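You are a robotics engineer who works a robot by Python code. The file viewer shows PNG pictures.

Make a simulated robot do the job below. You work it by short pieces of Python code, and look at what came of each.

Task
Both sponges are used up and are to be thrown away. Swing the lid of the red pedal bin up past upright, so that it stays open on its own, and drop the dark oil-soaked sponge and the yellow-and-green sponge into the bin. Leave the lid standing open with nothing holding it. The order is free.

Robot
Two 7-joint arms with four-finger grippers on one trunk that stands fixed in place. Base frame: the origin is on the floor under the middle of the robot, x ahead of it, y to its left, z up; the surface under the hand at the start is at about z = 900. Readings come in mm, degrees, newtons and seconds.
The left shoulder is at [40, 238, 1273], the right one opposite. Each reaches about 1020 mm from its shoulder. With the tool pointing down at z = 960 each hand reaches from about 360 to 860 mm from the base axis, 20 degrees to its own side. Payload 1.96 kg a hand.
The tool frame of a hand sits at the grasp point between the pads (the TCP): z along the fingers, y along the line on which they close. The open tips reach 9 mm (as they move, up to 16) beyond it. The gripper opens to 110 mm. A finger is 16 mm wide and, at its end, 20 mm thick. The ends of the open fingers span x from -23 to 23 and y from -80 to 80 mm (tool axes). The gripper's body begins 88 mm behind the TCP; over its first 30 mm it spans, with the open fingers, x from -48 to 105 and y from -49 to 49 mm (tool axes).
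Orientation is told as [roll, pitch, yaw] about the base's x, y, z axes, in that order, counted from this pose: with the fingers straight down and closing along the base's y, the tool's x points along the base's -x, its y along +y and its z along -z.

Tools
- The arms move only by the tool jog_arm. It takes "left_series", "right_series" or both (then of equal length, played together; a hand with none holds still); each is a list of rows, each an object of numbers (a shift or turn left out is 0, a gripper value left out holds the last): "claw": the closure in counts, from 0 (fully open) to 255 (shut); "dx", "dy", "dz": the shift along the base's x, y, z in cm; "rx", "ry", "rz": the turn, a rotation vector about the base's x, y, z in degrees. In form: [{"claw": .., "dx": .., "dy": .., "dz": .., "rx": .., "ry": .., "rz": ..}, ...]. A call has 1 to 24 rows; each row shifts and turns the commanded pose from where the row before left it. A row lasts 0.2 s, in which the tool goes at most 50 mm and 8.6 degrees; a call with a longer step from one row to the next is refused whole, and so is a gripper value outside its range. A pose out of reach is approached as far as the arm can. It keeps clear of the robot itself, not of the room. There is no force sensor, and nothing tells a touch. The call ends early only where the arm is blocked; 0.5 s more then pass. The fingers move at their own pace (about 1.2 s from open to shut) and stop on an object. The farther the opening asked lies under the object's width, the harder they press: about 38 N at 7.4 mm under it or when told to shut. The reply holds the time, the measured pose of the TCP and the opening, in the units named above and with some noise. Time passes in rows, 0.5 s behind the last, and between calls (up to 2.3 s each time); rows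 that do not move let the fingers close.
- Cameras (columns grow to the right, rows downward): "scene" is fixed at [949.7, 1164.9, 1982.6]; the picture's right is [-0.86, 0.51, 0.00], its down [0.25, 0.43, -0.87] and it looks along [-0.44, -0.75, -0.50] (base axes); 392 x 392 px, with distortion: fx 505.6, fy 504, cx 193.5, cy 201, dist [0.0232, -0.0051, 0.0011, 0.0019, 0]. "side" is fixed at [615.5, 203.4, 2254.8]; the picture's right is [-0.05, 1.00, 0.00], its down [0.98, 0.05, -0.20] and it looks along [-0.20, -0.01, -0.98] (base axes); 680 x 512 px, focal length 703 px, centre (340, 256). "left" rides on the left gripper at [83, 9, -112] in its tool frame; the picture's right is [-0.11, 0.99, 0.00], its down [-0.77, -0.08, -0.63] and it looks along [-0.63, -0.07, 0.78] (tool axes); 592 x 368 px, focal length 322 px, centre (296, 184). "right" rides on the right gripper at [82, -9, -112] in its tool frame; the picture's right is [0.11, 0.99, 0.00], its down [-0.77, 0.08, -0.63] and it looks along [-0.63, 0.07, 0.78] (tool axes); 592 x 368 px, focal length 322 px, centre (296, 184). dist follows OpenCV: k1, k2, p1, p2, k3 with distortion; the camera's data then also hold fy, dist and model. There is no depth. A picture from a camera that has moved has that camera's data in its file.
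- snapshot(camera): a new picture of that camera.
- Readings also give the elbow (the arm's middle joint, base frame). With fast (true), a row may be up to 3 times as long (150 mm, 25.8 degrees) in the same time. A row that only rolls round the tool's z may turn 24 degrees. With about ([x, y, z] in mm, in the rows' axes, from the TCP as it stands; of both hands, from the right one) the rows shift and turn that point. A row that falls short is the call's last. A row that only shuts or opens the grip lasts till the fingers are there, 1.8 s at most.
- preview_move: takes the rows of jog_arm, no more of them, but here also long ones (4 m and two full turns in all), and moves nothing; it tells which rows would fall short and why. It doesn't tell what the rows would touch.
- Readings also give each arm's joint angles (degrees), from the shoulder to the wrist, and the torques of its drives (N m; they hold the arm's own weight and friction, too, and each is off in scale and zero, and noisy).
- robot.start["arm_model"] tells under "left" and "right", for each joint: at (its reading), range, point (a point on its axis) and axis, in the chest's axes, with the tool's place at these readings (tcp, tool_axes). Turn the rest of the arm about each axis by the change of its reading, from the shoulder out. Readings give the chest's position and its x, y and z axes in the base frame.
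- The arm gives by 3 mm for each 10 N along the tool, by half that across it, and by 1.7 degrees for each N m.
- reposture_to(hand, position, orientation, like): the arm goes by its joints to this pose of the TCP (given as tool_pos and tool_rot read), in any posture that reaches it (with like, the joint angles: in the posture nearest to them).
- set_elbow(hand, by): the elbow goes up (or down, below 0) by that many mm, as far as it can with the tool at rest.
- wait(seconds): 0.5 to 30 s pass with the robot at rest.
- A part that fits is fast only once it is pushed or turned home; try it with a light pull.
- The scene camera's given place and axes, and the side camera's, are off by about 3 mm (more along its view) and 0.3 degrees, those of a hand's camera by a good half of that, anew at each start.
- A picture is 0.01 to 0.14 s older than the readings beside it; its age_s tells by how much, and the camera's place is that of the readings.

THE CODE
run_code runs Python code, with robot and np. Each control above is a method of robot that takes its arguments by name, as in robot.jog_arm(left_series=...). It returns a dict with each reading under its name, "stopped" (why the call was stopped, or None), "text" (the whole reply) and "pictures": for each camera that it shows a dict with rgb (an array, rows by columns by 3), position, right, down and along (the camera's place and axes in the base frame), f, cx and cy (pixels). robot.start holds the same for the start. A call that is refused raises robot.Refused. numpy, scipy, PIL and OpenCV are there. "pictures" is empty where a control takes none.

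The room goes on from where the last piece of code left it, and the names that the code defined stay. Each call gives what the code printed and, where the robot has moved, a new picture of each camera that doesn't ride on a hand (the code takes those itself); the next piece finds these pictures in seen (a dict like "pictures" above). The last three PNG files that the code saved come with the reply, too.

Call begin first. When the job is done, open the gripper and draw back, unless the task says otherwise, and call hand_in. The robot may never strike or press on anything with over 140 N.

Request:
begin()

```text
The code runs in /workdir/runs/start0.
time_s: 0.0
left_tool_pos: [348.4, 396.4, 1644.9]
left_tool_rot: [0.0, -0.2, 26.9]
left_grip_width: 109.9
left_joint angles: [163.0, -14.2, 110.8, 67.4, -48.4, 161.6, 77.9]
left_joint torques: [13.12, -1.54, -4.64, -5.71, 0.05, 0.04, -0.05]
left_elbow: [178.2, 159.8, 1687.4]
right_tool_pos: [446.1, -0.7, 1600.7]
right_tool_rot: [0.0, -0.1, 27.0]
right_grip_width: 109.9
right_joint angles: [159.1, -0.1, -127.5, 55.6, -73.5, 142.6, 141.6]
right_joint torques: [18.0, 5.73, 2.21, -9.1, 0.01, 0.08, -0.1]
right_elbow: [216.1, -211.0, 1678.1]
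chest position: [0.3, 0.1, 1273.0]
chest axes: [[1.0, 0.0, 0.0], [0.0, 1.0, 0.0], [0.0, 0.0, 1.0]]
at 0 s; pictures: scene, side
```

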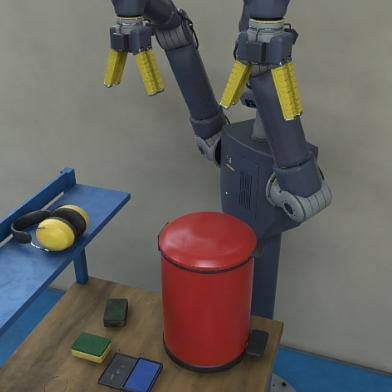

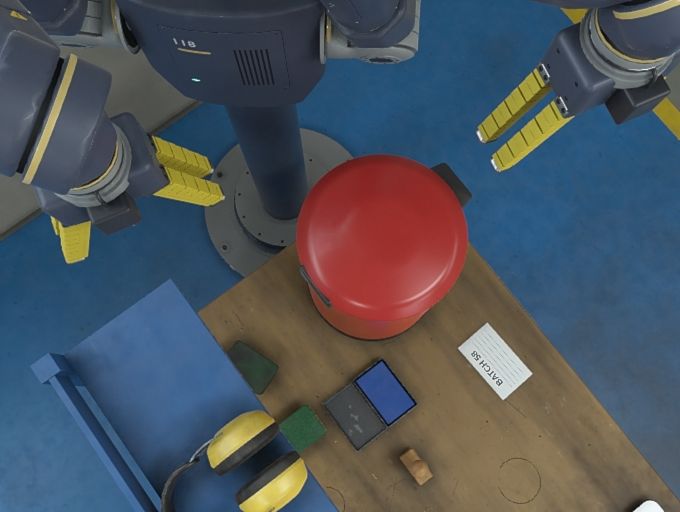

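```python
from PIL import Image
import json
print(robot.start.keys())
print(robot.start['arm_model'])
P=robot.start['pictures']
for k,v in P.items():
    print(k,{a:b for a,b in v.items() if a!='rgb'})
def save(p,name,s=2,crop=None):
    im=Image.fromarray(np.asarray(p['rgb']).astype(np.uint8))
    if crop: im=im.crop(crop)
    im=im.resize((int(im.width*s),int(im.height*s)),Image.LANCZOS); im.save(name)
save(P['scene'],'scene.png',3)
save(P['side'],'side.png',2)
r=robot.snapshot(camera='left'); print(r.keys()); L0=r['pictures']['left']
r=robot.snapshot(camera='right'); R0=r['pictures']['right']
im=np.vstack([L0['rgb'],R0['rgb']]); save({'rgb':im},'hands.png',1.5)
```

```text
dict_keys(['stopped', 'text', 'time_s', 'left_tool_pos', 'left_tool_rot', 'left_grip_width', 'left_joint angles', 'left_joint torques', 'left_elbow', 'right_tool_pos', 'right_tool_rot', 'right_grip_width', 'right_joint angles', 'right_joint torques', 'right_elbow', 'chest position', 'chest axes', 'pictures', 'arm_model'])
{'left': {'at': [163.01, -14.18, 110.77, 67.41, -48.37, 161.65, 77.87], 'range': [[-66.0, 170.0], [-23.0, 147.0], [-147.0, 147.0], [2.0, 144.0], [-164.0, 164.0], [-164.0, 164.0], [-172.0, 172.0]], 'point': [[40.0, 161.1, 0.0], [40.0, 238.3, 0.0], [77.6, 205.8, 123.1], [178.8, 159.9, 414.1], [235.5, 222.5, 491.8], [348.5, 396.0, 599.9], [348.6, 396.1, 544.9]], 'axis': [[0.0, -1.0, 0.0], [-0.9563, 0.0, 0.2923], [-0.2833, 0.245, -0.9272], [-0.8688, 0.3439, 0.3564], [-0.4838, -0.7428, -0.4627], [-0.6734, -0.5455, 0.499], [-0.0011, -0.0008, 1.0]], 'slides': [False, False, False, False, False, False, False], 'tcp': [348.8, 396.2, 372.0], 'tool_axes': [[-0.892, -0.4521, -0.0014], [-0.4521, 0.892, 0.0002], [0.0011, 0.0008, -1.0]]}, 'right': {'at': [159.06, -0.13, -127.47, 55.56, -73.48, 142.63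, 141.58], 'range': [[-66.0, 170.0], [-23.0, 147.0], [-147.0, 147.0], [2.0, 144.0], [-164.0, 164.0], [-164.0, 164.0], [-172.0, 172.0]], 'point': [[40.0, -161.1, 0.0], [40.0, -238.3, 0.0], [87.5, -238.0, 124.0], [217.0, -211.0, 406.0], [289.8, -153.7, 473.8], [446.3, -0.5, 554.9], [446.4, -0.5, 499.9]], 'axis': [[0.0, -1.0, 0.0], [0.9339, 0.0, -0.3575], [0.3575, 0.0023, 0.9339], [-0.7417, 0.6084, 0.2824], [0.6702, 0.6558, 0.3474], [0.1743, 0.8489, -0.499], [0.0015, 0.001, -1.0]], 'slides': [False, False, False, False, False, False, False], 'tcp': [446.6, -0.3, 327.1], 'tool_axes': [[-0.8921, -0.4518, -0.0018], [-0.4518, 0.8921, 0.0002], [0.0015, 0.001, -1.0]]}}
scene {'position': array([ 949.7, 1164.9, 1982.6]), 'right': array([-0.8604,  0.5095,  0.    ]), 'down': array([ 0.2526,  0.4265, -0.8685]), 'along': array([-0.4425, -0.7473, -0.4957]), 'f': 505.6, 'cx': 193.5, 'cy': 201.0, 'fy': 504.0, 'dist': array([ 0.0232, -0.0051,  0.0011,  0.0019,  0.    ]), 'model': 'radial', 'age_s': 0.087}
right {'position': array([ 376.8,  -44.6, 1712. ]), 'right': array([-0.545 ,  0.8384,  0.    ]), 'down': array([0.6505, 0.4229, 0.6309]), 'along': array([ 0.5289,  0.344 , -0.7758]), 'f': 322.4, 'cx': 296.0, 'cy': 184.0, 'age_s': 0.091}
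left {'position': array([ 269.4,  365.8, 1757. ]), 'right': array([-3.535e-01,  9.355e-01,  5.000e-04]), 'down': array([0.7258, 0.2739, 0.631 ]), 'along': array([ 0.5901,  0.2234, -0.7758]), 'f': 322.4, 'cx': 296.0, 'cy': 184.0, 'age_s': 0.103}
side {'position': array([ 615.5,  203.4, 2254.8]), 'right': array([-0.0536,  0.9986,  0.    ]), 'down': array([ 0.9787,  0.0525, -0.1984]), 'along': array([-0.1981, -0.0106, -0.9801]), 'f': 703.4, 'cx': 340.0, 'cy': 256.0, 'age_s': 0.099}
dict_keys(['stopped', 'text', 'taken', 'pictures'])
at 0 s; pictures: scene.png, side.png, hands.png
```

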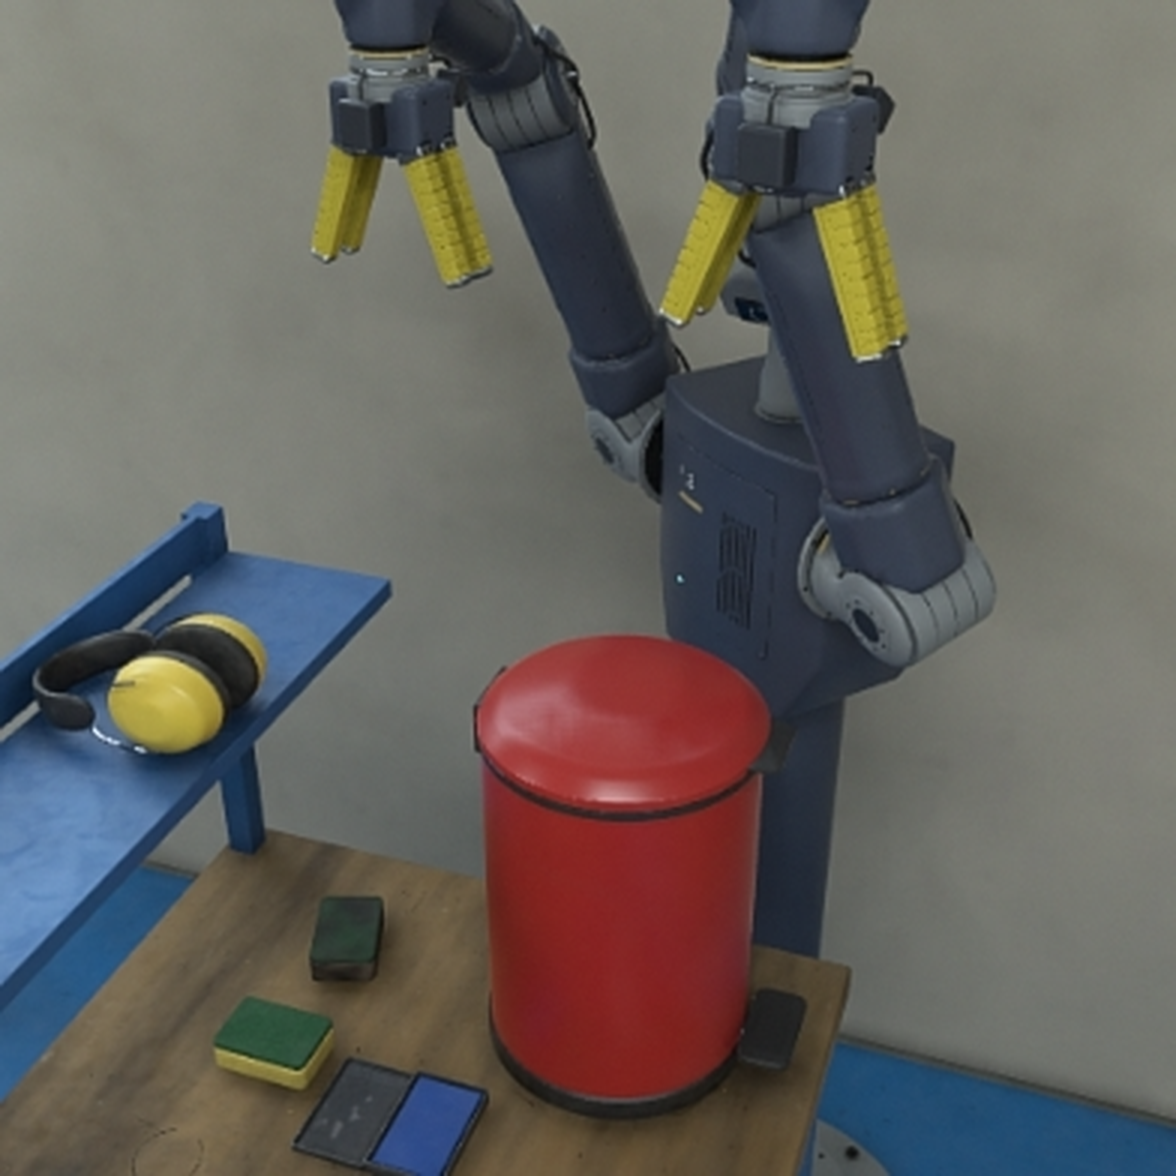

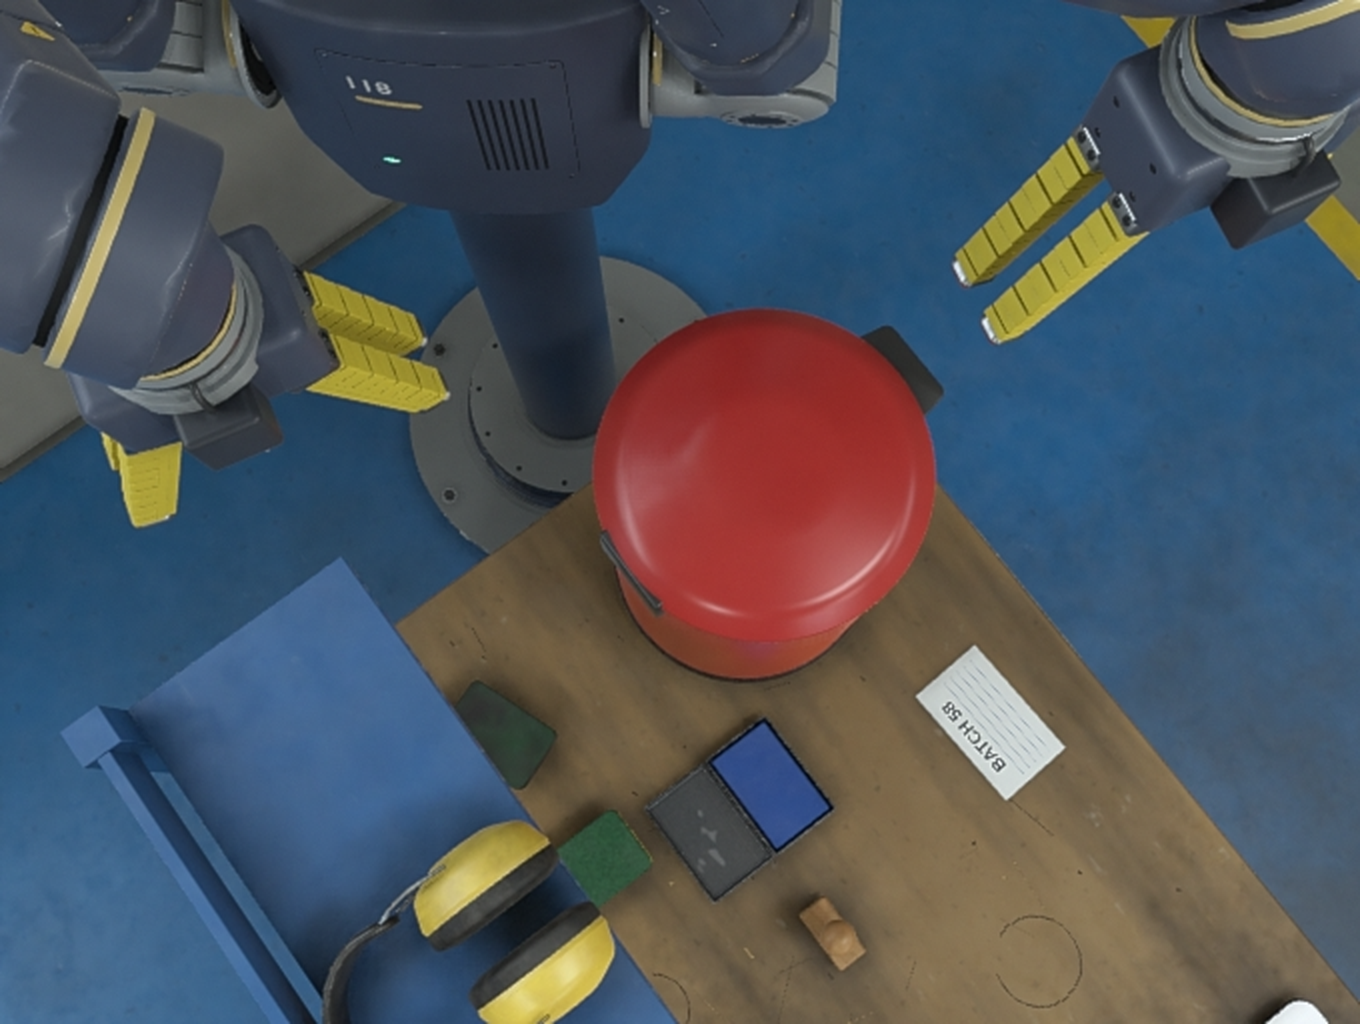

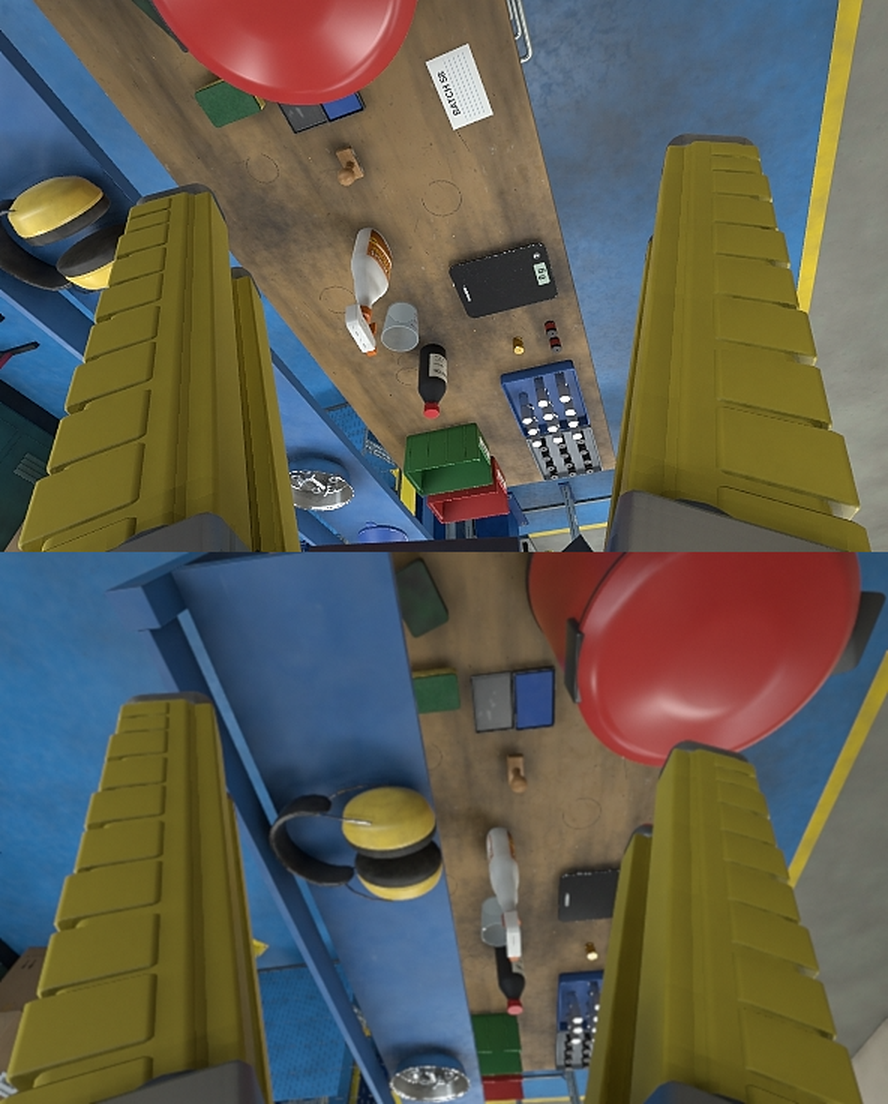

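```python
import cv2
from scipy.spatial.transform import Rotation as Rot
from scipy.optimize import least_squares
np.set_printoptions(precision=1,suppress=True,linewidth=150)
def ray(p,u,v):
    f=p['f']; fy=p.get('fy',f)
    if 'dist' in p and p['dist'] is not None:
        K=np.array([[f,0,p['cx']],[0,fy,p['cy']],[0,0,1.]])
        x,y=cv2.undistortPoints(np.array([[[u,v]]],float),K,np.array(p['dist'],float))[0,0]
    else: x,y=(u-p['cx'])/f,(v-p['cy'])/fy
    d=np.array(p['along'])+x*np.array(p['right'])+y*np.array(p['down'])
    return np.array(p['position'],float),d/np.linalg.norm(d)
def proj(p,X):
    X=np.atleast_2d(np.array(X,float))-p['position']
    c=np.stack([X@p['right'],X@p['down'],X@p['along']],1)
    x=c[:,0]/c[:,2]; y=c[:,1]/c[:,2]
    if 'dist' in p and p['dist'] is not None:
        k1,k2,p1,p2,k3=p['dist']; r2=x*x+y*y; g=1+k1*r2+k2*r2**2+k3*r2**3
        x,y=x*g+2*p1*x*y+p2*(r2+2*x*x), y*g+p1*(r2+2*y*y)+2*p2*x*y
    return np.stack([p['cx']+p['f']*x,p['cy']+p.get('fy',p['f'])*y],1)
def onz(p,u,v,z):
    o,d=ray(p,u,v); return o+d*(z-o[2])/d[2]
def tri(*obs):
    A=np.zeros((3,3));b=np.zeros(3);rs=[]
    for p,u,v in obs:
        o,d=ray(p,u,v);M=np.eye(3)-np.outer(d,d);A+=M;b+=M@o;rs.append((o,M))
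    X=np.linalg.solve(A,b)
    return X,[round(float(np.linalg.norm(M@(X-o))),1) for o,M in rs]
S=P['scene'];D=P['side']
def s(u,v):return (S,u/3,v/3)
def d(u,v):return (D,u/2,v/2)
def l(u,v):return (L0,u/1.5,v/1.5)
def rr(u,v):return (R0,u/1.5,(v-552)/1.5)
print('shelf corner',tri(s(391,581),d(341,558)))
print('tab a',tri(d(885,326),s(796,727)))
print('tab b',tri(d(943,391),rr(884,594)), tri(d(943,391),s(778,772)))
print('hinge a',tri(d(604,534),s(503,668),rr(573,620)))
print('hinge b',tri(d(659,612),s(476,708),rr(575,700)))
print('table corner',onz(S,850/3,966/3,900),onz(S,272/3,831/3,900))
print('ink pad',tri(d(833,807),s(456,1176),rr(553,725)), tri(d(765,718),s(488,1093),rr(553,669)),tri(d(647,808),s(352,1059),rr(473,675)))
print('dark',tri(d(556,735),s(383,898)),tri(d(556,735),s(378,957)),tri(d(521,790),s(311,957)),tri(d(481,681),s(383,898)),tri(d(481,681),s(322,898)))
print('green',tri(d(611,810),s(334,1020)),tri(d(653,860),s(302,1070)))
for q in [(430,600),(425,580)]:pass
print('shelf edge',[onz(D,u/2,v/2,1300) for u,v in [(341,558),(677,1022),(130,708)]])
save(S,'a.png',6,(140,190,290,392))
save(D,'b.png',4,(270,130,500,360))
save(R0,'c.png',4,(340,0,592,170))
```

```text
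shelf corner (array([ 456.2,  -43.6, 1269.3]), [6.7, 6.7])
tab a (array([ 257.1,  340.7, 1252.9]), [6.4, 6.4])
tab b (array([ 261. ,  399.3, 1170.9]), [24.5, 24.5]) (array([ 306.8,  384.1, 1252.4]), [4.7, 4.7])
hinge a (array([ 424.5,  132.3, 1249.6]), [9.1, 6.4, 6.4])
hinge b (array([ 479.3,  180.9, 1254.8]), [7.7, 7.3, 2.7])
table corner [127.4 310.6 900. ] [ 553.  -194.5  900. ]
ink pad (array([606.7, 347.2, 916.6]), [10.6, 15.7, 6.0]) (array([532.1, 279.4, 911.2]), [6.2, 8.0, 3.2]) (array([619.1, 172.9, 904.3]), [8.4, 7.1, 2.4])
dark (array([ 554.8,   98.1, 1016.4]), [14.8, 14.8]) (array([556.4,  89.1, 935.6]), [9.9, 9.9]) (array([611. ,  59.6, 938.8]), [6.6, 6.6]) (array([513.7,  14.6, 937.6]), [6.5, 6.5]) (array([544.1,   7.7, 952.6]), [24.2, 24.2])
green (array([623.5, 143.4, 932.6]), [7.8, 7.8]) (array([668.7, 183.5, 929. ]), [5.1, 5.1])
shelf edge [array([ 467.3,  -38.1, 1300. ]), array([ 757.8,  209.1, 1300. ]), array([ 576.9, -169.6, 1300. ])]
at 0 s; pictures: a.png, b.png, c.png
```

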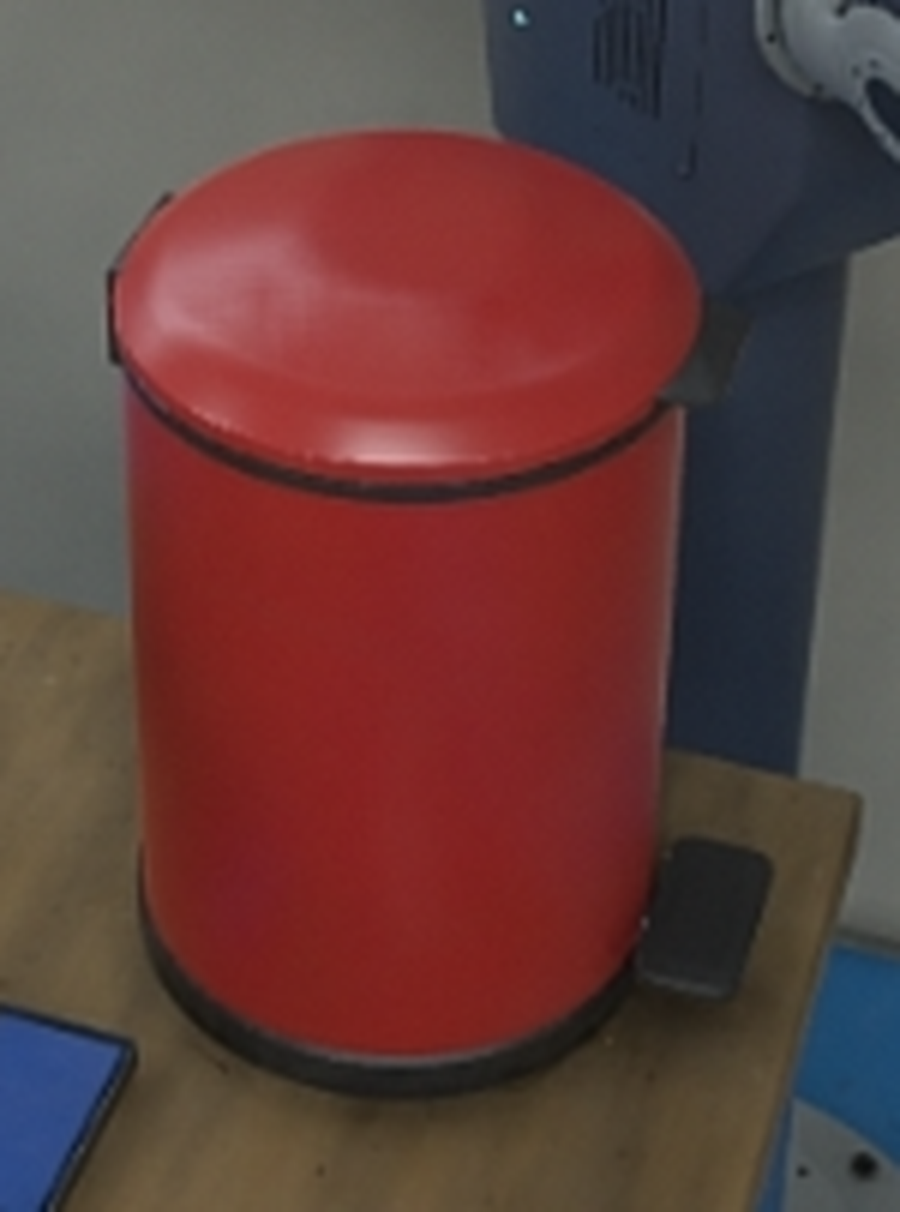

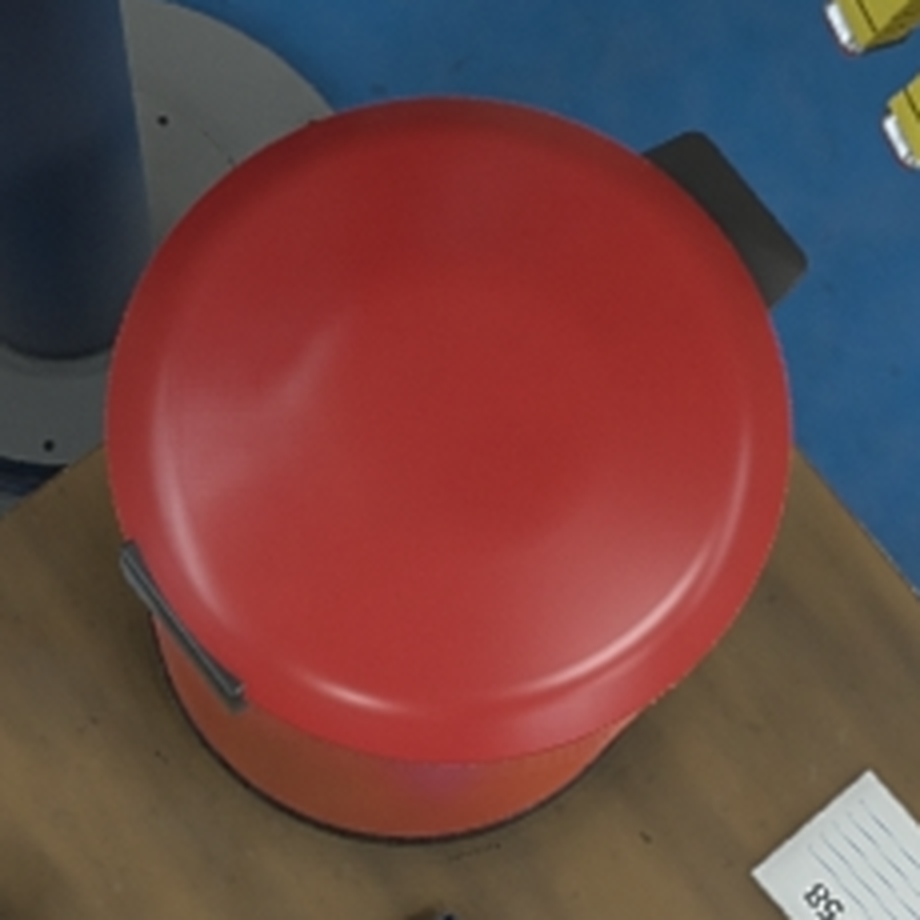

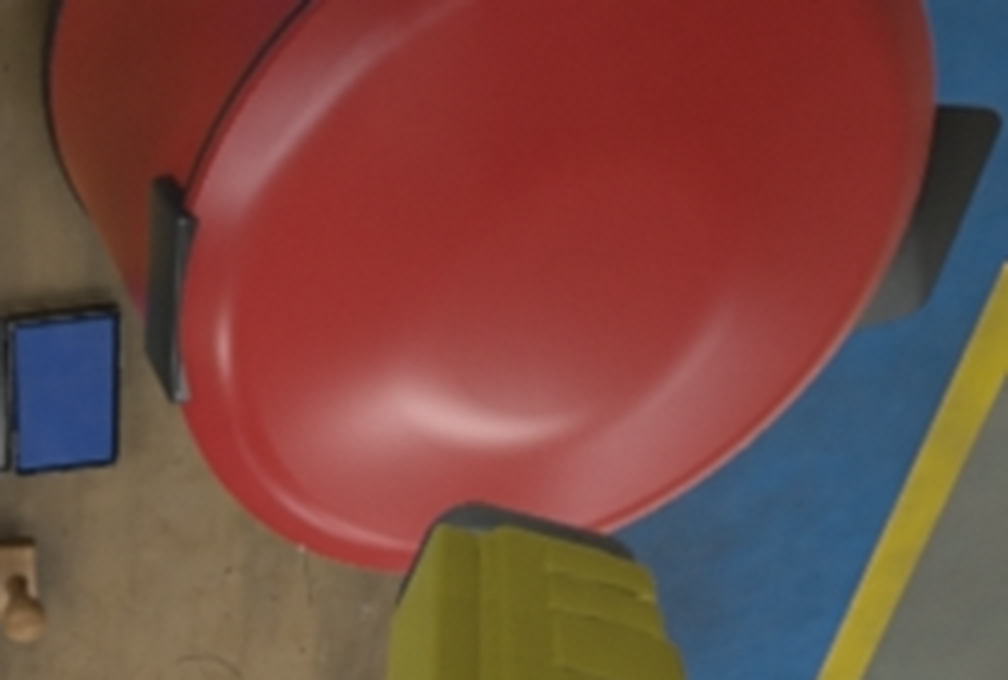

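```python
AM=robot.start['arm_model']; CH=np.array([0,0,1273.])
R_DOWN=np.diag([-1.,1,-1])
def rpy2R(r): return Rot.from_euler('xyz',r,degrees=True).as_matrix()@R_DOWN
def R2rpy(R): return Rot.from_matrix(R@R_DOWN.T).as_euler('xyz',degrees=True)
def rv(v): return Rot.from_rotvec(np.radians(v)).as_matrix()
def fk(h,q):
    m=AM[h]; R=np.eye(3); t=np.zeros(3); pts=[]; axs=[]
    for i in range(7):
        a=np.array(m['axis'][i]);a=a/np.linalg.norm(a); p=np.array(m['point'][i])
        pts.append(R@p+t+CH); axs.append(R@a)
        Ri=rv(a*(q[i]-m['at'][i])); ti=p-Ri@p
        t=R@ti+t; R=R@Ri
    T=np.array(m['tool_axes']).T
    return R@np.array(m['tcp'])+t+CH, R@T, np.array(pts), np.array(axs)
for h in ['left','right']:
    p,R,pts,axs=fk(h,robot.start[h+'_joint angles']); print(p,R2rpy(R),robot.start[h+'_tool_rot'])
def ik(h,p,R,q0,elbow=None,we=0.05):
    rg=np.array(AM[h]['range'])
    def f(q):
        a,B,pts,_=fk(h,q)
        r=[a-p,Rot.from_matrix(B@R.T).as_rotvec()*300]
        if elbow is not None: r.append((pts[3]-elbow)*we)
        else: r.append((q-q0)*0.01)
        return np.concatenate(r)
    o=least_squares(f,np.clip(q0,rg[:,0]+3.1,rg[:,1]-3.1),bounds=(rg[:,0]+3,rg[:,1]-3),max_nfev=60)
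    return o.x,np.linalg.norm(o.fun[:6])
U=np.array([.755,.656,0]);U/=np.linalg.norm(U);N=np.array([-U[1],U[0],0]);Z=np.array([0,0,1.])
B=np.stack([U,N,Z],1)
def W(u,n,z): return B@np.array([u,n,z],float)
def b(X): return np.asarray(X)@B
def frame(z,x):
    z=np.array(z,float);z/=np.linalg.norm(z);x=np.array(x,float);x=x-z*(x@z);x/=np.linalg.norm(x)
    return np.stack([x,np.cross(z,x),z],1)
HG=W(451,-178,1252)
def arc(th,r,sx):
    Q=rv(U*th); return HG+Q@(N*r), Q@frame(-N,sx*U)
rng=np.random.default_rng(0)
import time
t0=time.time()
for sx in [1,-1]:
    p,R=arc(0,265,sx); sols=[]
    for k in range(14):
        rg=np.array(AM['left']['range']);q,e=ik('left',p,R,rng.uniform(rg[:,0],rg[:,1]))
        if e<1: print(sx,q,'elbow',fk('left',q)[2][3])
print(time.time()-t0)
r=robot.preview_move(left_series=[{'dz':-5}]); print(r)
```

```text
[ 348.8  396.1 1645. ] [ 0.1 -0.1 26.9] [0.0, -0.2, 26.9]
[ 446.6   -0.7 1600.2] [-0.  -0.1 26.8] [0.0, -0.1, 27.0]
2.9415314197540283
{'stopped': None, 'text': 'every row is in reach', 'every row is in reach': '', 'pictures': {}}
at 0 s; pictures: scene, side
```

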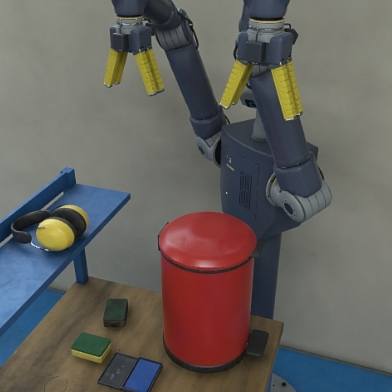

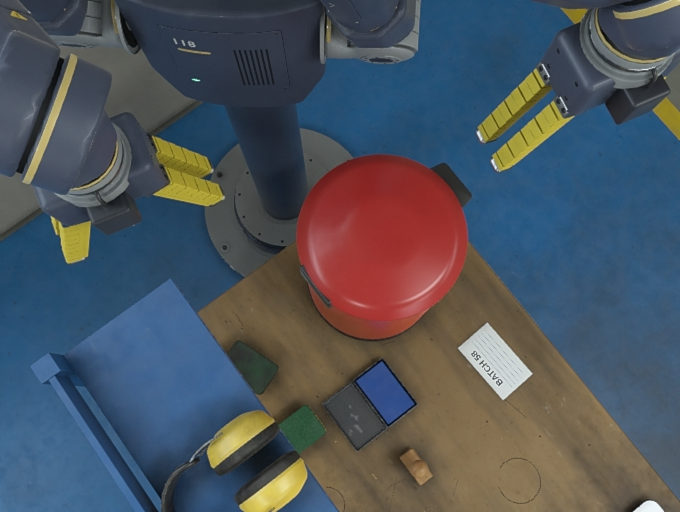

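```python
def arc(th,r,sx,psi=0,pit=0):
    Q=rv(U*th); 
    R0_=rv(U*pit)@rv(-Z*0)@rv(Z*(-psi))@frame(-N,sx*U)
    return HG+Q@(N*r), Q@R0_
print(b(arc(0,265,1,20)[1][:,2])*100, b(arc(0,265,1,0,20)[1][:,2])*100)
t0=time.time()
for psi,pit in [(20,0),(30,0),(20,20),(0,30)]:
  for sx in [1,-1]:
    p,R=arc(0,265,sx,psi,pit); seen_=[]
    for k in range(10):
        rg=np.array(AM['left']['range']);q,e=ik('left',p,R,rng.uniform(rg[:,0],rg[:,1]))
        if e<1:
            qq=q.copy();ok=0;mx=0
            for th in range(10,111,10):
                pp,RR=arc(th,265,sx,psi,pit);q2,e=ik('left',pp,RR,qq)
                if e>1:break
                mx=max(mx,np.abs(q2-qq).max());qq=q2;ok=th
            print(psi,pit,sx,q,'elbow',fk('left',q)[2][3],ok,round(mx),qq)
print(time.time()-t0)
```

```text
[-34.2 -94.    0. ] [  0.  -94.  -34.2]
20 0 1 [  37.2   20.1   67.2  135.  -153.8 -161.    -7.8] elbow [295.2 419.1 958.3] 100 32 [ 142.1   18.2 -115.5   64.5 -131.  -161.   -15.9]
20 0 1 [  29.3  124.2  -64.1  135.  -129.3  -72.9  152.5] elbow [ -57.1  621.1 1475.4] 10 12 [  25.9  134.3  -53.9  134.7 -129.   -73.4  164.6]
20 0 -1 [167.   38.9 122.8 135.   12.  106.2  65.7] elbow [ 131.1  537.5 1587.7] 60 15 [166.3 -20.  125.6 106.4 -10.7 142.8 105.3]
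20 0 -1 [ -11.5   43.6   57.1  135.   -67.6   89.7 -147.8] elbow [ -2.3 563.3 973.9] 80 14 [ -23.5  143.9   56.5   87.3  -60.8  120.4 -135.6]
20 0 -1 [  83.8  117.4  -90.6  135.  -161.   -60.4    8. ] elbow [-133.3  646.3 1291.7] 80 28 [ -23.3  144.    56.2   87.3 -158.4 -120.3  126.4]
20 0 -1 [ 40.4 121.5 -68.6 135.    6.3  68.3 121.7] elbow [ -83.8  631.6 1437. ] 30 17 [ 25.4 144.  -31.2 127.8   1.3  74.  158.7]
20 0 -1 [ -8.1 138.7 -57.  135.   13.4 100.8  72.1] elbow [ 102.1  551.1 1581.5] 30 34 [ 25.4 144.  -31.2 127.8   1.3  74.  158.7]
20 0 -1 [  24.3   25.8   62.4  135.   -96.8  133.6 -140.8] elbow [212.4 457.  927.6] 100 32 [ 142.1   18.2 -115.5   64.5  -94.   161.  -158.9]
20 0 -1 [  83.7  117.4  -90.6  135.  -161.   -60.4    8. ] elbow [-133.3  646.3 1291.7] 80 28 [ -23.3  144.    56.2   87.3 -158.4 -120.3  126.4]
30 0 1 [ 139.5  119.5 -121.6  130.2  -42.6   78.1    4.8] elbow [ -72.3  637.3 1114.7] 100 20 [ 142.3   18.  -122.8   62.5  -82.2  160.4   19.3]
30 0 1 [ 158.3   35.5  127.7  130.2  -99.6 -117.3  136.8] elbow [ 186.5  516.7 1586. ] 20 14 [ 167.    14.5  124.   127.7  -95.3 -123.6  163.3]
30 0 1 [ 87.3 112.1 -92.1 130.2 -19.7  71.6 -24.6] elbow [ -95.8  660.7 1278.3] 100 35 [ 141.8   18.3 -121.4   62.5  -83.4  161.    19.6]
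30 0 1 [  9.2  35.8  52.2 130.2 -77.7 113.4  33. ] elbow [115.1 518.5 937.3] 100 43 [ 141.8   18.3 -121.4   62.5  -83.4  161.    19.6]
30 0 1 [ 153.7   32.6  126.5  130.2  -95.5 -123.3  135.8] elbow [ 216.6  499.2 1585.4] 20 15 [ 166.1   13.9  123.4  127.7  -94.3 -125.   163.1]
30 0 -1 [ 22.7 121.4 -56.2 130.2   1.6  81.9 112.8] elbow [ -22.7  630.3 1471.2] 40 19 [ 16.  144.  -17.  118.   -7.8  88.7 167.4]
30 0 -1 [ 149.4  122.9 -125.3  130.2  -48.4   81.8 -169. ] elbow [ -54.4  624.6 1076.1] 100 20 [ 143.7   17.1 -126.3   62.5  -79.2  159.2 -161.8]
30 0 -1 [ 58.5 113.5 -74.1 130.2  -9.8  73.2 139.2] elbow [ -80.6  656.8 1357.7] 40 19 [ 16.4 142.9 -16.2 118.   -8.4  88.2 169. ]
30 0 -1 [ -26.2   55.4   53.4  130.2  -51.2   83.8 -166.2] elbow [ -43.8  617.5 1058.3] 80 13 [ -29.7  141.5   61.8   84.8  -58.8  124.9 -136.2]
30 0 -1 [  90.1  112.1  -93.9  130.2 -161.   -71.7   16.6] elbow [ -96.2  660.6 1270.7] 80 27 [ -24.9  144.    52.6   84.8 -148.3 -122.8  124.3]
20 20 1 [100.3 114.8 -86.  135.3 -44.   67.7  17.5] elbow [-113.9  653.7 1247.5] 80 23 [ 145.5   30.4 -111.3   79.   -95.   161.    26.8]
20 20 1 [-26.3  60.1  64.3 135.3 -67.3  88.7  37.5] elbow [ -33.5  636.7 1091.9] 70 12 [-26.8 140.9  62.7  89.5 -74.7 137.3  41.2]
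20 20 1 [ 45.1 124.4 -58.2 135.3 -11.1  59.8 -22.1] elbow [-108.6  619.1 1445.5] 70 23 [-20.7 144.   51.7  89.5 -67.6 132.6  37.3]
20 20 1 [  34.2   33.    55.2  135.3 -154.1 -161.    -2.6] elbow [255.8 502.2 988.9] 80 30 [ 145.5   30.4 -111.3   79.  -132.  -161.   -10.2]
20 20 1 [121.5 115.2 -98.6 135.3 -53.3  74.2  26.5] elbow [ -92.9  652.6 1185.8] 80 17 [ 146.2   30.1 -112.6   79.   -93.5  159.8   27.1]
20 20 1 [ 74.1 117.2 -71.1 135.3 -30.5  61.8   2.9] elbow [-125.   646.1 1331.2] 70 25 [-20.7 144.   51.7  89.5 -67.6 132.6  37.3]
20 20 1 [ 27.8 131.7 -54.1 135.3   1.8  63.8 -42.8] elbow [ -70.6  586.7 1524.6] 70 23 [-20.7 144.   51.7  89.5 -67.6 132.6  37.3]
20 20 -1 [ -34.9   61.9   68.4  135.3  -63.4   84.1 -145.3] elbow [ -53.8  643.1 1117.3] 70 12 [ -29.9  139.8   68.    89.5  -78.2  139.8 -137.5]
20 20 -1 [  5.1 144.  -54.3 135.3  13.6  78.7 106. ] elbow [  29.1  520.1 1615.6] 20 35 [ 24.4 144.  -32.  128.9  -8.5  72.9 165.3]
20 20 -1 [  47.7  123.6  -59.1  135.3 -161.   -59.7   12.6] elbow [-111.9  622.7 1434.5] 70 29 [ -20.7  144.    51.6   89.5 -150.1 -132.6  134.8]
20 20 -1 [   5.1  144.   -54.3  135.3 -121.8  -78.7  -29.4] elbow [  29.2  520.1 1615.6] 70 30 [ -20.7  144.    51.6   89.5 -150.1 -132.6  134.8]
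20 20 -1 [142.8  14.5 110.4 135.3  -0.3 131.5  40.4] elbow [ 303.5  379.2 1601. ] 50 29 [165.9 -20.  125.2 108.1 -14.2 134.5 110.4]
20 20 -1 [  47.7  123.6  -59.1  135.3 -161.   -59.7   12.6] elbow [-111.9  622.7 1434.5] 70 29 [ -20.7  144.    51.6   89.5 -150.1 -132.6  134.8]
20 20 -1 [  13.3   44.8   53.4  135.3  -90.5  123.2 -134.6] elbow [127.3 568.9 990.2] 80 39 [ 145.5   30.4 -111.3   79.   -95.   161.  -153.2]
20 20 -1 [  5.1 144.  -54.3 135.3  13.6  78.7 106. ] elbow [  29.1  520.1 1615.6] 20 35 [ 24.4 144.  -32.  128.9  -8.5  72.9 165.3]
24.657678842544556
at 0 s; pictures: none, as the robot has not moved
```

```python
ST=dict(robot.start)
def upd(r):
    for k,v in r.items():
        if k not in('pictures','text'): ST[k]=v
    return r
def pose(h): return np.array(ST[h+'_tool_pos'],float),rpy2R(ST[h+'_tool_rot'])
def row(p0,R0,p1,R1):
    dp=(p1-p0)/10; dr=Rot.from_matrix(R1@R0.T).as_rotvec(degrees=True)
    return dict(dx=float(dp[0]),dy=float(dp[1]),dz=float(dp[2]),rx=float(dr[0]),ry=float(dr[1]),rz=float(dr[2]))
def prev(h,poses,start=None):
    p0,R0=start or pose(h); rows=[]
    for p,R in poses: rows.append(row(p0,R0,p,R)); p0,R0=p,R
    return robot.preview_move(**{h+'_series':rows})['text']
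for sx in [1,-1]:
  for ps0,pit0 in [(25,0),(25,10)]:
    p,R=arc(0,265,sx,ps0,pit0)
    ps=[(p-R[:,2]*110+Z*130,rv(U*35)@R),(p-R[:,2]*70,R),(p,R)]+[arc(th,265,sx,ps0-0.5*th,pit0-0.2*th) for th in range(10,111,10)]
    print(sx,ps0,pit0,prev('left',ps))
for sx in [1,-1]:
    ps0,pit0=25,5
    p,R=arc(0,265,sx,ps0,pit0)
    for k in range(12):
        rg=np.array(AM['left']['range']);q,e=ik('left',p,R,rng.uniform(rg[:,0],rg[:,1]))
        if e<1:
            qq=q.copy();ok=0;mx=0;mg=99
            for th in range(10,111,10):
                pp,RR=arc(th,265,sx,ps0-.5*th,pit0-.15*th);q2,e=ik('left',pp,RR,qq)
                if e>1:break
                mx=max(mx,np.abs(q2-qq).max());qq=q2;ok=th;mg=min(mg,(q2-rg[:,0]).min(),(rg[:,1]-q2).min())
            print(sx,q,'elbow',fk('left',q)[2][3],ok,round(mx),round(mg),qq)
```

```text
1 25 0 left hand would fall short: row 1, 2, 3, 4, 5, 6, 7, 8, 9, 10, 11, 12, 13, 14 (row 1: the arm would meet the robot's body; short by 250.0 mm and 155.0 degrees; no clear posture reaches the last pose from here; it does with the tool turned by [20.0, -23.0, 1.0] degrees about the base axes)
1 25 10 left hand would fall short: row 1, 2, 3, 4, 5, 6, 7, 8, 9, 10, 11, 12, 13, 14 (row 1: the arm would meet the robot's body; short by 215.0 mm and 140.0 degrees; no clear posture reaches the last pose from here; it does with the tool turned by [-21.0, -15.0, -15.0] degrees about the base axes)
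-1 25 0 left hand would fall short: row 8, 9, 10, 11, 12, 13, 14 (row 8: the arm would meet the robot's body; short by 41.0 mm and 9.0 degrees; no clear posture reaches the last pose from here; it does with the tool turned by [-19.0, -17.0, -15.0] degrees about the base axes)
-1 25 10 left hand would fall short: row 8, 9, 10, 11, 12, 13, 14 (row 8: the arm would meet the robot's body; short by 46.0 mm and 10.0 degrees; no clear posture reaches the last pose from here; it does with the tool turned by [-21.0, -15.0, -15.0] degrees about the base axes)
1 [ 132.4   18.6  113.8  132.7  -65.3 -161.   143.8] elbow [ 351.5  408.2 1539.4] 30 22 3 [ 163.2   -5.9  108.3  132.2  -79.9 -130.8  169. ]
1 [ 55.3 117.4 -71.  132.7  -7.9  67.  -36.4] elbow [ -98.6  645.4 1382.1] 80 26 3 [-13.5 144.   60.1 103.9 -79.2 103.5  66.6]
1 [-10.6  48.1  54.5 132.7 -67.   94.1  30.9] elbow [  8.3 585.4 998.4] 80 14 3 [-13.5 144.   60.1 103.9 -79.3 103.5  66.6]
1 [ 133.5   19.1  114.3  132.7  -68.1 -157.7  142. ] elbow [ 345.4  411.5 1544.4] 30 20 3 [ 163.2   -5.9  108.3  132.2  -79.9 -130.8  169. ]
1 [ -5.7  45.6  54.1 132.7 -70.5  98.4  33.1] elbow [ 30.6 573.5 982.4] 80 14 3 [-13.5 144.   60.1 103.9 -79.3 103.5  66.6]
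1 [ 37.  121.4 -62.4 132.7   0.1  70.9 -51.3] elbow [ -71.1  631.4 1446.3] 80 26 3 [-13.5 144.   60.1 103.9 -79.2 103.5  66.6]
1 [  30.5   25.8   59.9  132.7 -103.5  146.7   36.2] elbow [250.2 456.8 949. ] 110 20 3 [ 141.    12.8  -98.1   82.8 -138.8  159.2   30.6]
1 [ 167.    36.5  125.1  132.7    9.1  104.8 -108. ] elbow [ 134.9  523.5 1599.4] 40 15 3 [166.2 -15.9 109.6 128.6   9.1 128.  -91.5]
1 [ 147.7   25.8  120.1  132.7   -2.2  130.3 -139.8] elbow [ 260.3  456.9 1590.1] 40 11 5 [ 155.5  -18.4   98.2  128.6   -5.1  148.5 -114.1]
1 [ 132.4   18.6  113.8  132.7  -65.3 -161.   143.8] elbow [ 351.5  408.2 1539.4] 30 22 3 [ 163.2   -5.9  108.3  132.2  -79.9 -130.8  169. ]
-1 [ 80.7 115.  -85.1 132.7 -19.3  65.7 160.9] elbow [-114.6  653.2 1301.4] 20 24 3 [ 43.  131.7 -42.2 134.3  -4.9  59.6 169. ]
-1 [  32.7   24.7   60.7  132.7 -161.  -151.4  160.4] elbow [264.  449.4 953.4] 0 0 99 [  32.7   24.7   60.7  132.7 -161.  -151.4  160.4]
-1 [   0.3   42.5   54.   132.7  -74.8  104.3 -144.6] elbow [ 61.2 557.  965. ] 80 15 3 [ -13.5  144.    60.1  103.9  -79.2  103.4 -113.4]
-1 [   9.5   37.4   54.7  132.7  -81.9  114.7 -142. ] elbow [114.3 528.7 945.8] 80 20 3 [ -13.5  144.    60.1  103.9  -79.2  103.4 -113.4]
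-1 [ 94.  114.9 -92.9 132.7 -25.4  66.3 169. ] elbow [-115.9  653.6 1260.5] 20 33 3 [ 43.  131.7 -42.2 134.3  -4.9  59.6 169. ]
-1 [ 167.    36.6  125.1  132.7 -104.8 -104.8  -42. ] elbow [ 134.9  523.7 1599.3] 40 15 3 [ 167.   -15.6  110.5  128.6  -80.5 -126.6   -0.4]
-1 [  75.1  115.3  -81.8  132.7 -161.   -65.7   13.1] elbow [-112.7  652.4 1318.7] 40 21 3 [  31.7  144.   -16.3  128.6 -158.4  -58.5   45.1]
at 0 s; pictures: scene, side
```

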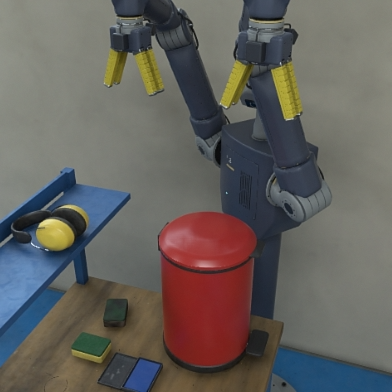

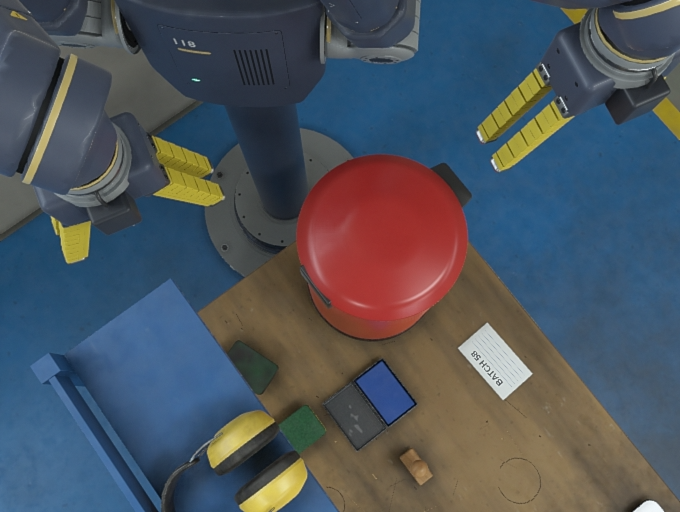

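```python
print('wall',b(onz(S,850/3,1040/3,0)),b(onz(S,1170/3,1125/3,0)))
def ikm(h,p,R,q0,w=1.0):
    rg=np.array(AM[h]['range']); mid=rg.mean(1); half=(rg[:,1]-rg[:,0])/2
    def f(q):
        a,B_,pts,_=fk(h,q)
        m=np.maximum(0,30-(half-np.abs(q-mid)))
        return np.concatenate([a-p,Rot.from_matrix(B_@R.T).as_rotvec()*300,(q-q0)*0.01,m*0.02*w])
    o=least_squares(f,np.clip(q0,rg[:,0]+1.1,rg[:,1]-1.1),bounds=(rg[:,0]+1,rg[:,1]-1),max_nfev=60)
    return o.x,np.linalg.norm(o.fun[:6])
for ps0,pse,pit0,pite in [(25,-15,5,-25),(25,0,5,-30),(25,-25,0,-15)]:
    print(ps0,pse,pit0,pite)
    qq=np.array([120,115,-110,132,-35,72,-5.])
    for th in range(0,111,10):
        t=th/110
        pp,RR=arc(th,265,1,ps0+(pse-ps0)*t,pit0+(pite-pit0)*t);qq,e=ikm('left',pp,RR,qq)
        print(th,qq,round(e,1),fk('left',qq)[2][3])
```

```text
wall [-498.7   93.8    0. ] [-480.9  619.     0. ]
25 -15 5 -25
0 [ 117.3  116.6 -106.2  132.7  -36.5   69.6    2.5] 0.0 [-106.8  648.1 1186.9]
10 [115.6 113.7 -92.1 133.9 -41.2  68.9  20.9] 0.0 [ -92.7  656.7 1208.2]
20 [115.6 107.6 -79.8 133.4 -48.5  71.1  39.3] 0.0 [ -55.6  669.8 1233.8]
30 [118.2  98.4 -71.1 131.3 -58.2  77.5  56. ] 0.0 [   5.   680.6 1266.5]
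40 [123.4  87.2 -67.7 127.7 -68.3  86.9  67.9] 0.0 [  76.5  678.8 1312.1]
50 [129.1  75.9 -68.9 123.  -77.   96.5  74.3] 0.0 [ 139.1  660.  1368.9]
60 [134.   65.4 -72.6 117.4 -83.9 104.7  76.2] 0.0 [ 186.2  627.6 1427.9]
70 [137.9  55.6 -77.8 111.2 -89.5 111.5  75.2] 0.0 [ 220.3  585.3 1482.7]
80 [140.4  46.3 -83.1 104.4 -94.2 117.2  72.1] 0.0 [ 246.8  535.4 1529.6]
90 [141.6  37.2 -87.9  97.3 -98.8 122.7  67.6] 0.0 [ 270.4  479.6 1565.6]
100 [ 142.    28.4  -93.    90.1 -103.1  127.6   61.9] 0.0 [ 290.5  419.6 1591.2]
110 [ 141.9   19.7  -98.5   82.9 -106.6  131.6   55.5] 0.0 [ 307.4  356.9 1606.6]
25 0 5 -30
0 [ 117.3  116.6 -106.2  132.7  -36.5   69.6    2.5] 0.0 [-106.8  648.1 1186.9]
10 [116.1 113.3 -93.2 133.2 -40.5  69.9  19.3] 0.0 [ -88.9  657.9 1208. ]
20 [116.4 107.1 -82.1 132.2 -46.4  72.3  35.9] 0.0 [ -50.6  670.8 1233.1]
30 [119.   98.4 -74.4 129.7 -54.2  77.5  51. ] 0.0 [   6.8  680.7 1264.9]
40 [123.3  88.1 -71.1 125.9 -62.3  84.7  62.5] 0.0 [  72.5  679.5 1307.3]
50 [128.   77.6 -71.4 121.1 -69.5  92.4  69.4] 0.0 [ 132.4  663.7 1358.7]
60 [132.1  67.6 -74.1 115.3 -75.3  99.3  72.4] 0.0 [ 180.7  635.4 1412.3]
70 [135.2  58.2 -77.9 109.  -80.  105.4  72.7] 0.0 [ 218.6  597.5 1462.7]
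80 [137.4  49.3 -82.4 102.1 -83.8 110.7  70.9] 0.0 [ 248.9  552.3 1506.8]
90 [138.9  40.6 -87.3  94.9 -87.  115.5  67.7] 0.0 [ 274.   501.2 1543.2]
100 [139.6  32.1 -92.4  87.4 -89.6 119.9  63.2] 0.0 [ 295.6  445.5 1570.7]
110 [139.6  23.7 -97.8  79.7 -92.  124.2  57.7] 0.0 [ 314.7  386.2 1588.5]
25 -25 0 -15
0 [ 119.4  117.7 -110.3  132.6  -33.    68.6   -3.1] 0.0 [-109.8  644.5 1175.6]
10 [116.  115.2 -94.2 134.5 -38.3  66.   17.7] 0.0 [-101.6  652.7 1201.3]
20 [114.6 109.3 -79.6 134.6 -47.3  67.5  38.9] 0.0 [ -67.6  666.7 1230.4]
30 [116.9  99.4 -69.1 132.8 -59.6  75.3  58.3] 0.0 [  -3.   679.9 1264.5]
40 [123.   86.9 -65.4 129.2 -72.   87.7  71.3] 0.0 [  77.7  678.5 1314. ]
50 [129.9  74.4 -67.5 124.3 -82.1 100.1  76.8] 0.0 [ 145.5  656.3 1377.9]
60 [135.9  63.1 -72.8 118.3 -89.9 110.3  77.1] 0.0 [ 192.1  618.5 1443.9]
70 [140.3  52.6 -79.3 111.5 -96.1 118.3  74. ] 0.0 [ 223.4  570.  1503.8]
80 [ 142.5   42.5  -84.7  104.3 -102.5  126.1   68.5] 0.0 [ 249.8  512.9 1551.4]
90 [ 143.7   32.8  -90.4   96.8 -108.6  132.9   61.1] 0.0 [ 270.8  449.9 1587.4]
100 [ 145.4   23.1  -98.4   89.2 -111.7  136.4   53.4] 0.0 [ 282.1  382.  1616. ]
110 [ 146.6   13.3 -107.    81.8 -112.6  137.9   45.7] 0.0 [ 289.4  309.5 1633. ]
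at 0 s; pictures: none, as the robot has not moved
```

```python
def state(h):
    p,R=pose(h); print(h,'t',ST['time_s'],'pos',p,'bench',b(p),'rpy',ST[h+'_tool_rot'],'w',ST[h+'_grip_width'],'q',ST[h+'_joint angles'],'elbow(b)',b(ST[h+'_elbow']),'stopped',ST['stopped'])
def snap(c):
    return robot.snapshot(camera=c)['pictures'][c]
pv=W(510,215,1440); Rv=arc(0,265,1,25,35)[1]
qv,e=ikm('left',pv,Rv,np.array([117,116,-106,132,-36,70,2.5])); print(qv,e,fk('left',qv)[2][3])
try:
    r=upd(robot.reposture_to(hand='left',position=pv.tolist(),orientation=R2rpy(Rv).tolist(),like=qv.tolist())); print(r['text'])
except robot.Refused as ex: print('refused',ex)
L1=snap('left'); save(L1,'l.png',2)
```

```text
[130.6  96.5 -73.3 100.7 -74.5 134.9  23.8] 0.004388936230551548 [  19.5  681.5 1268. ]
refused it found no way there; nothing moved
at 0 s; pictures: scene, side, l.png
```

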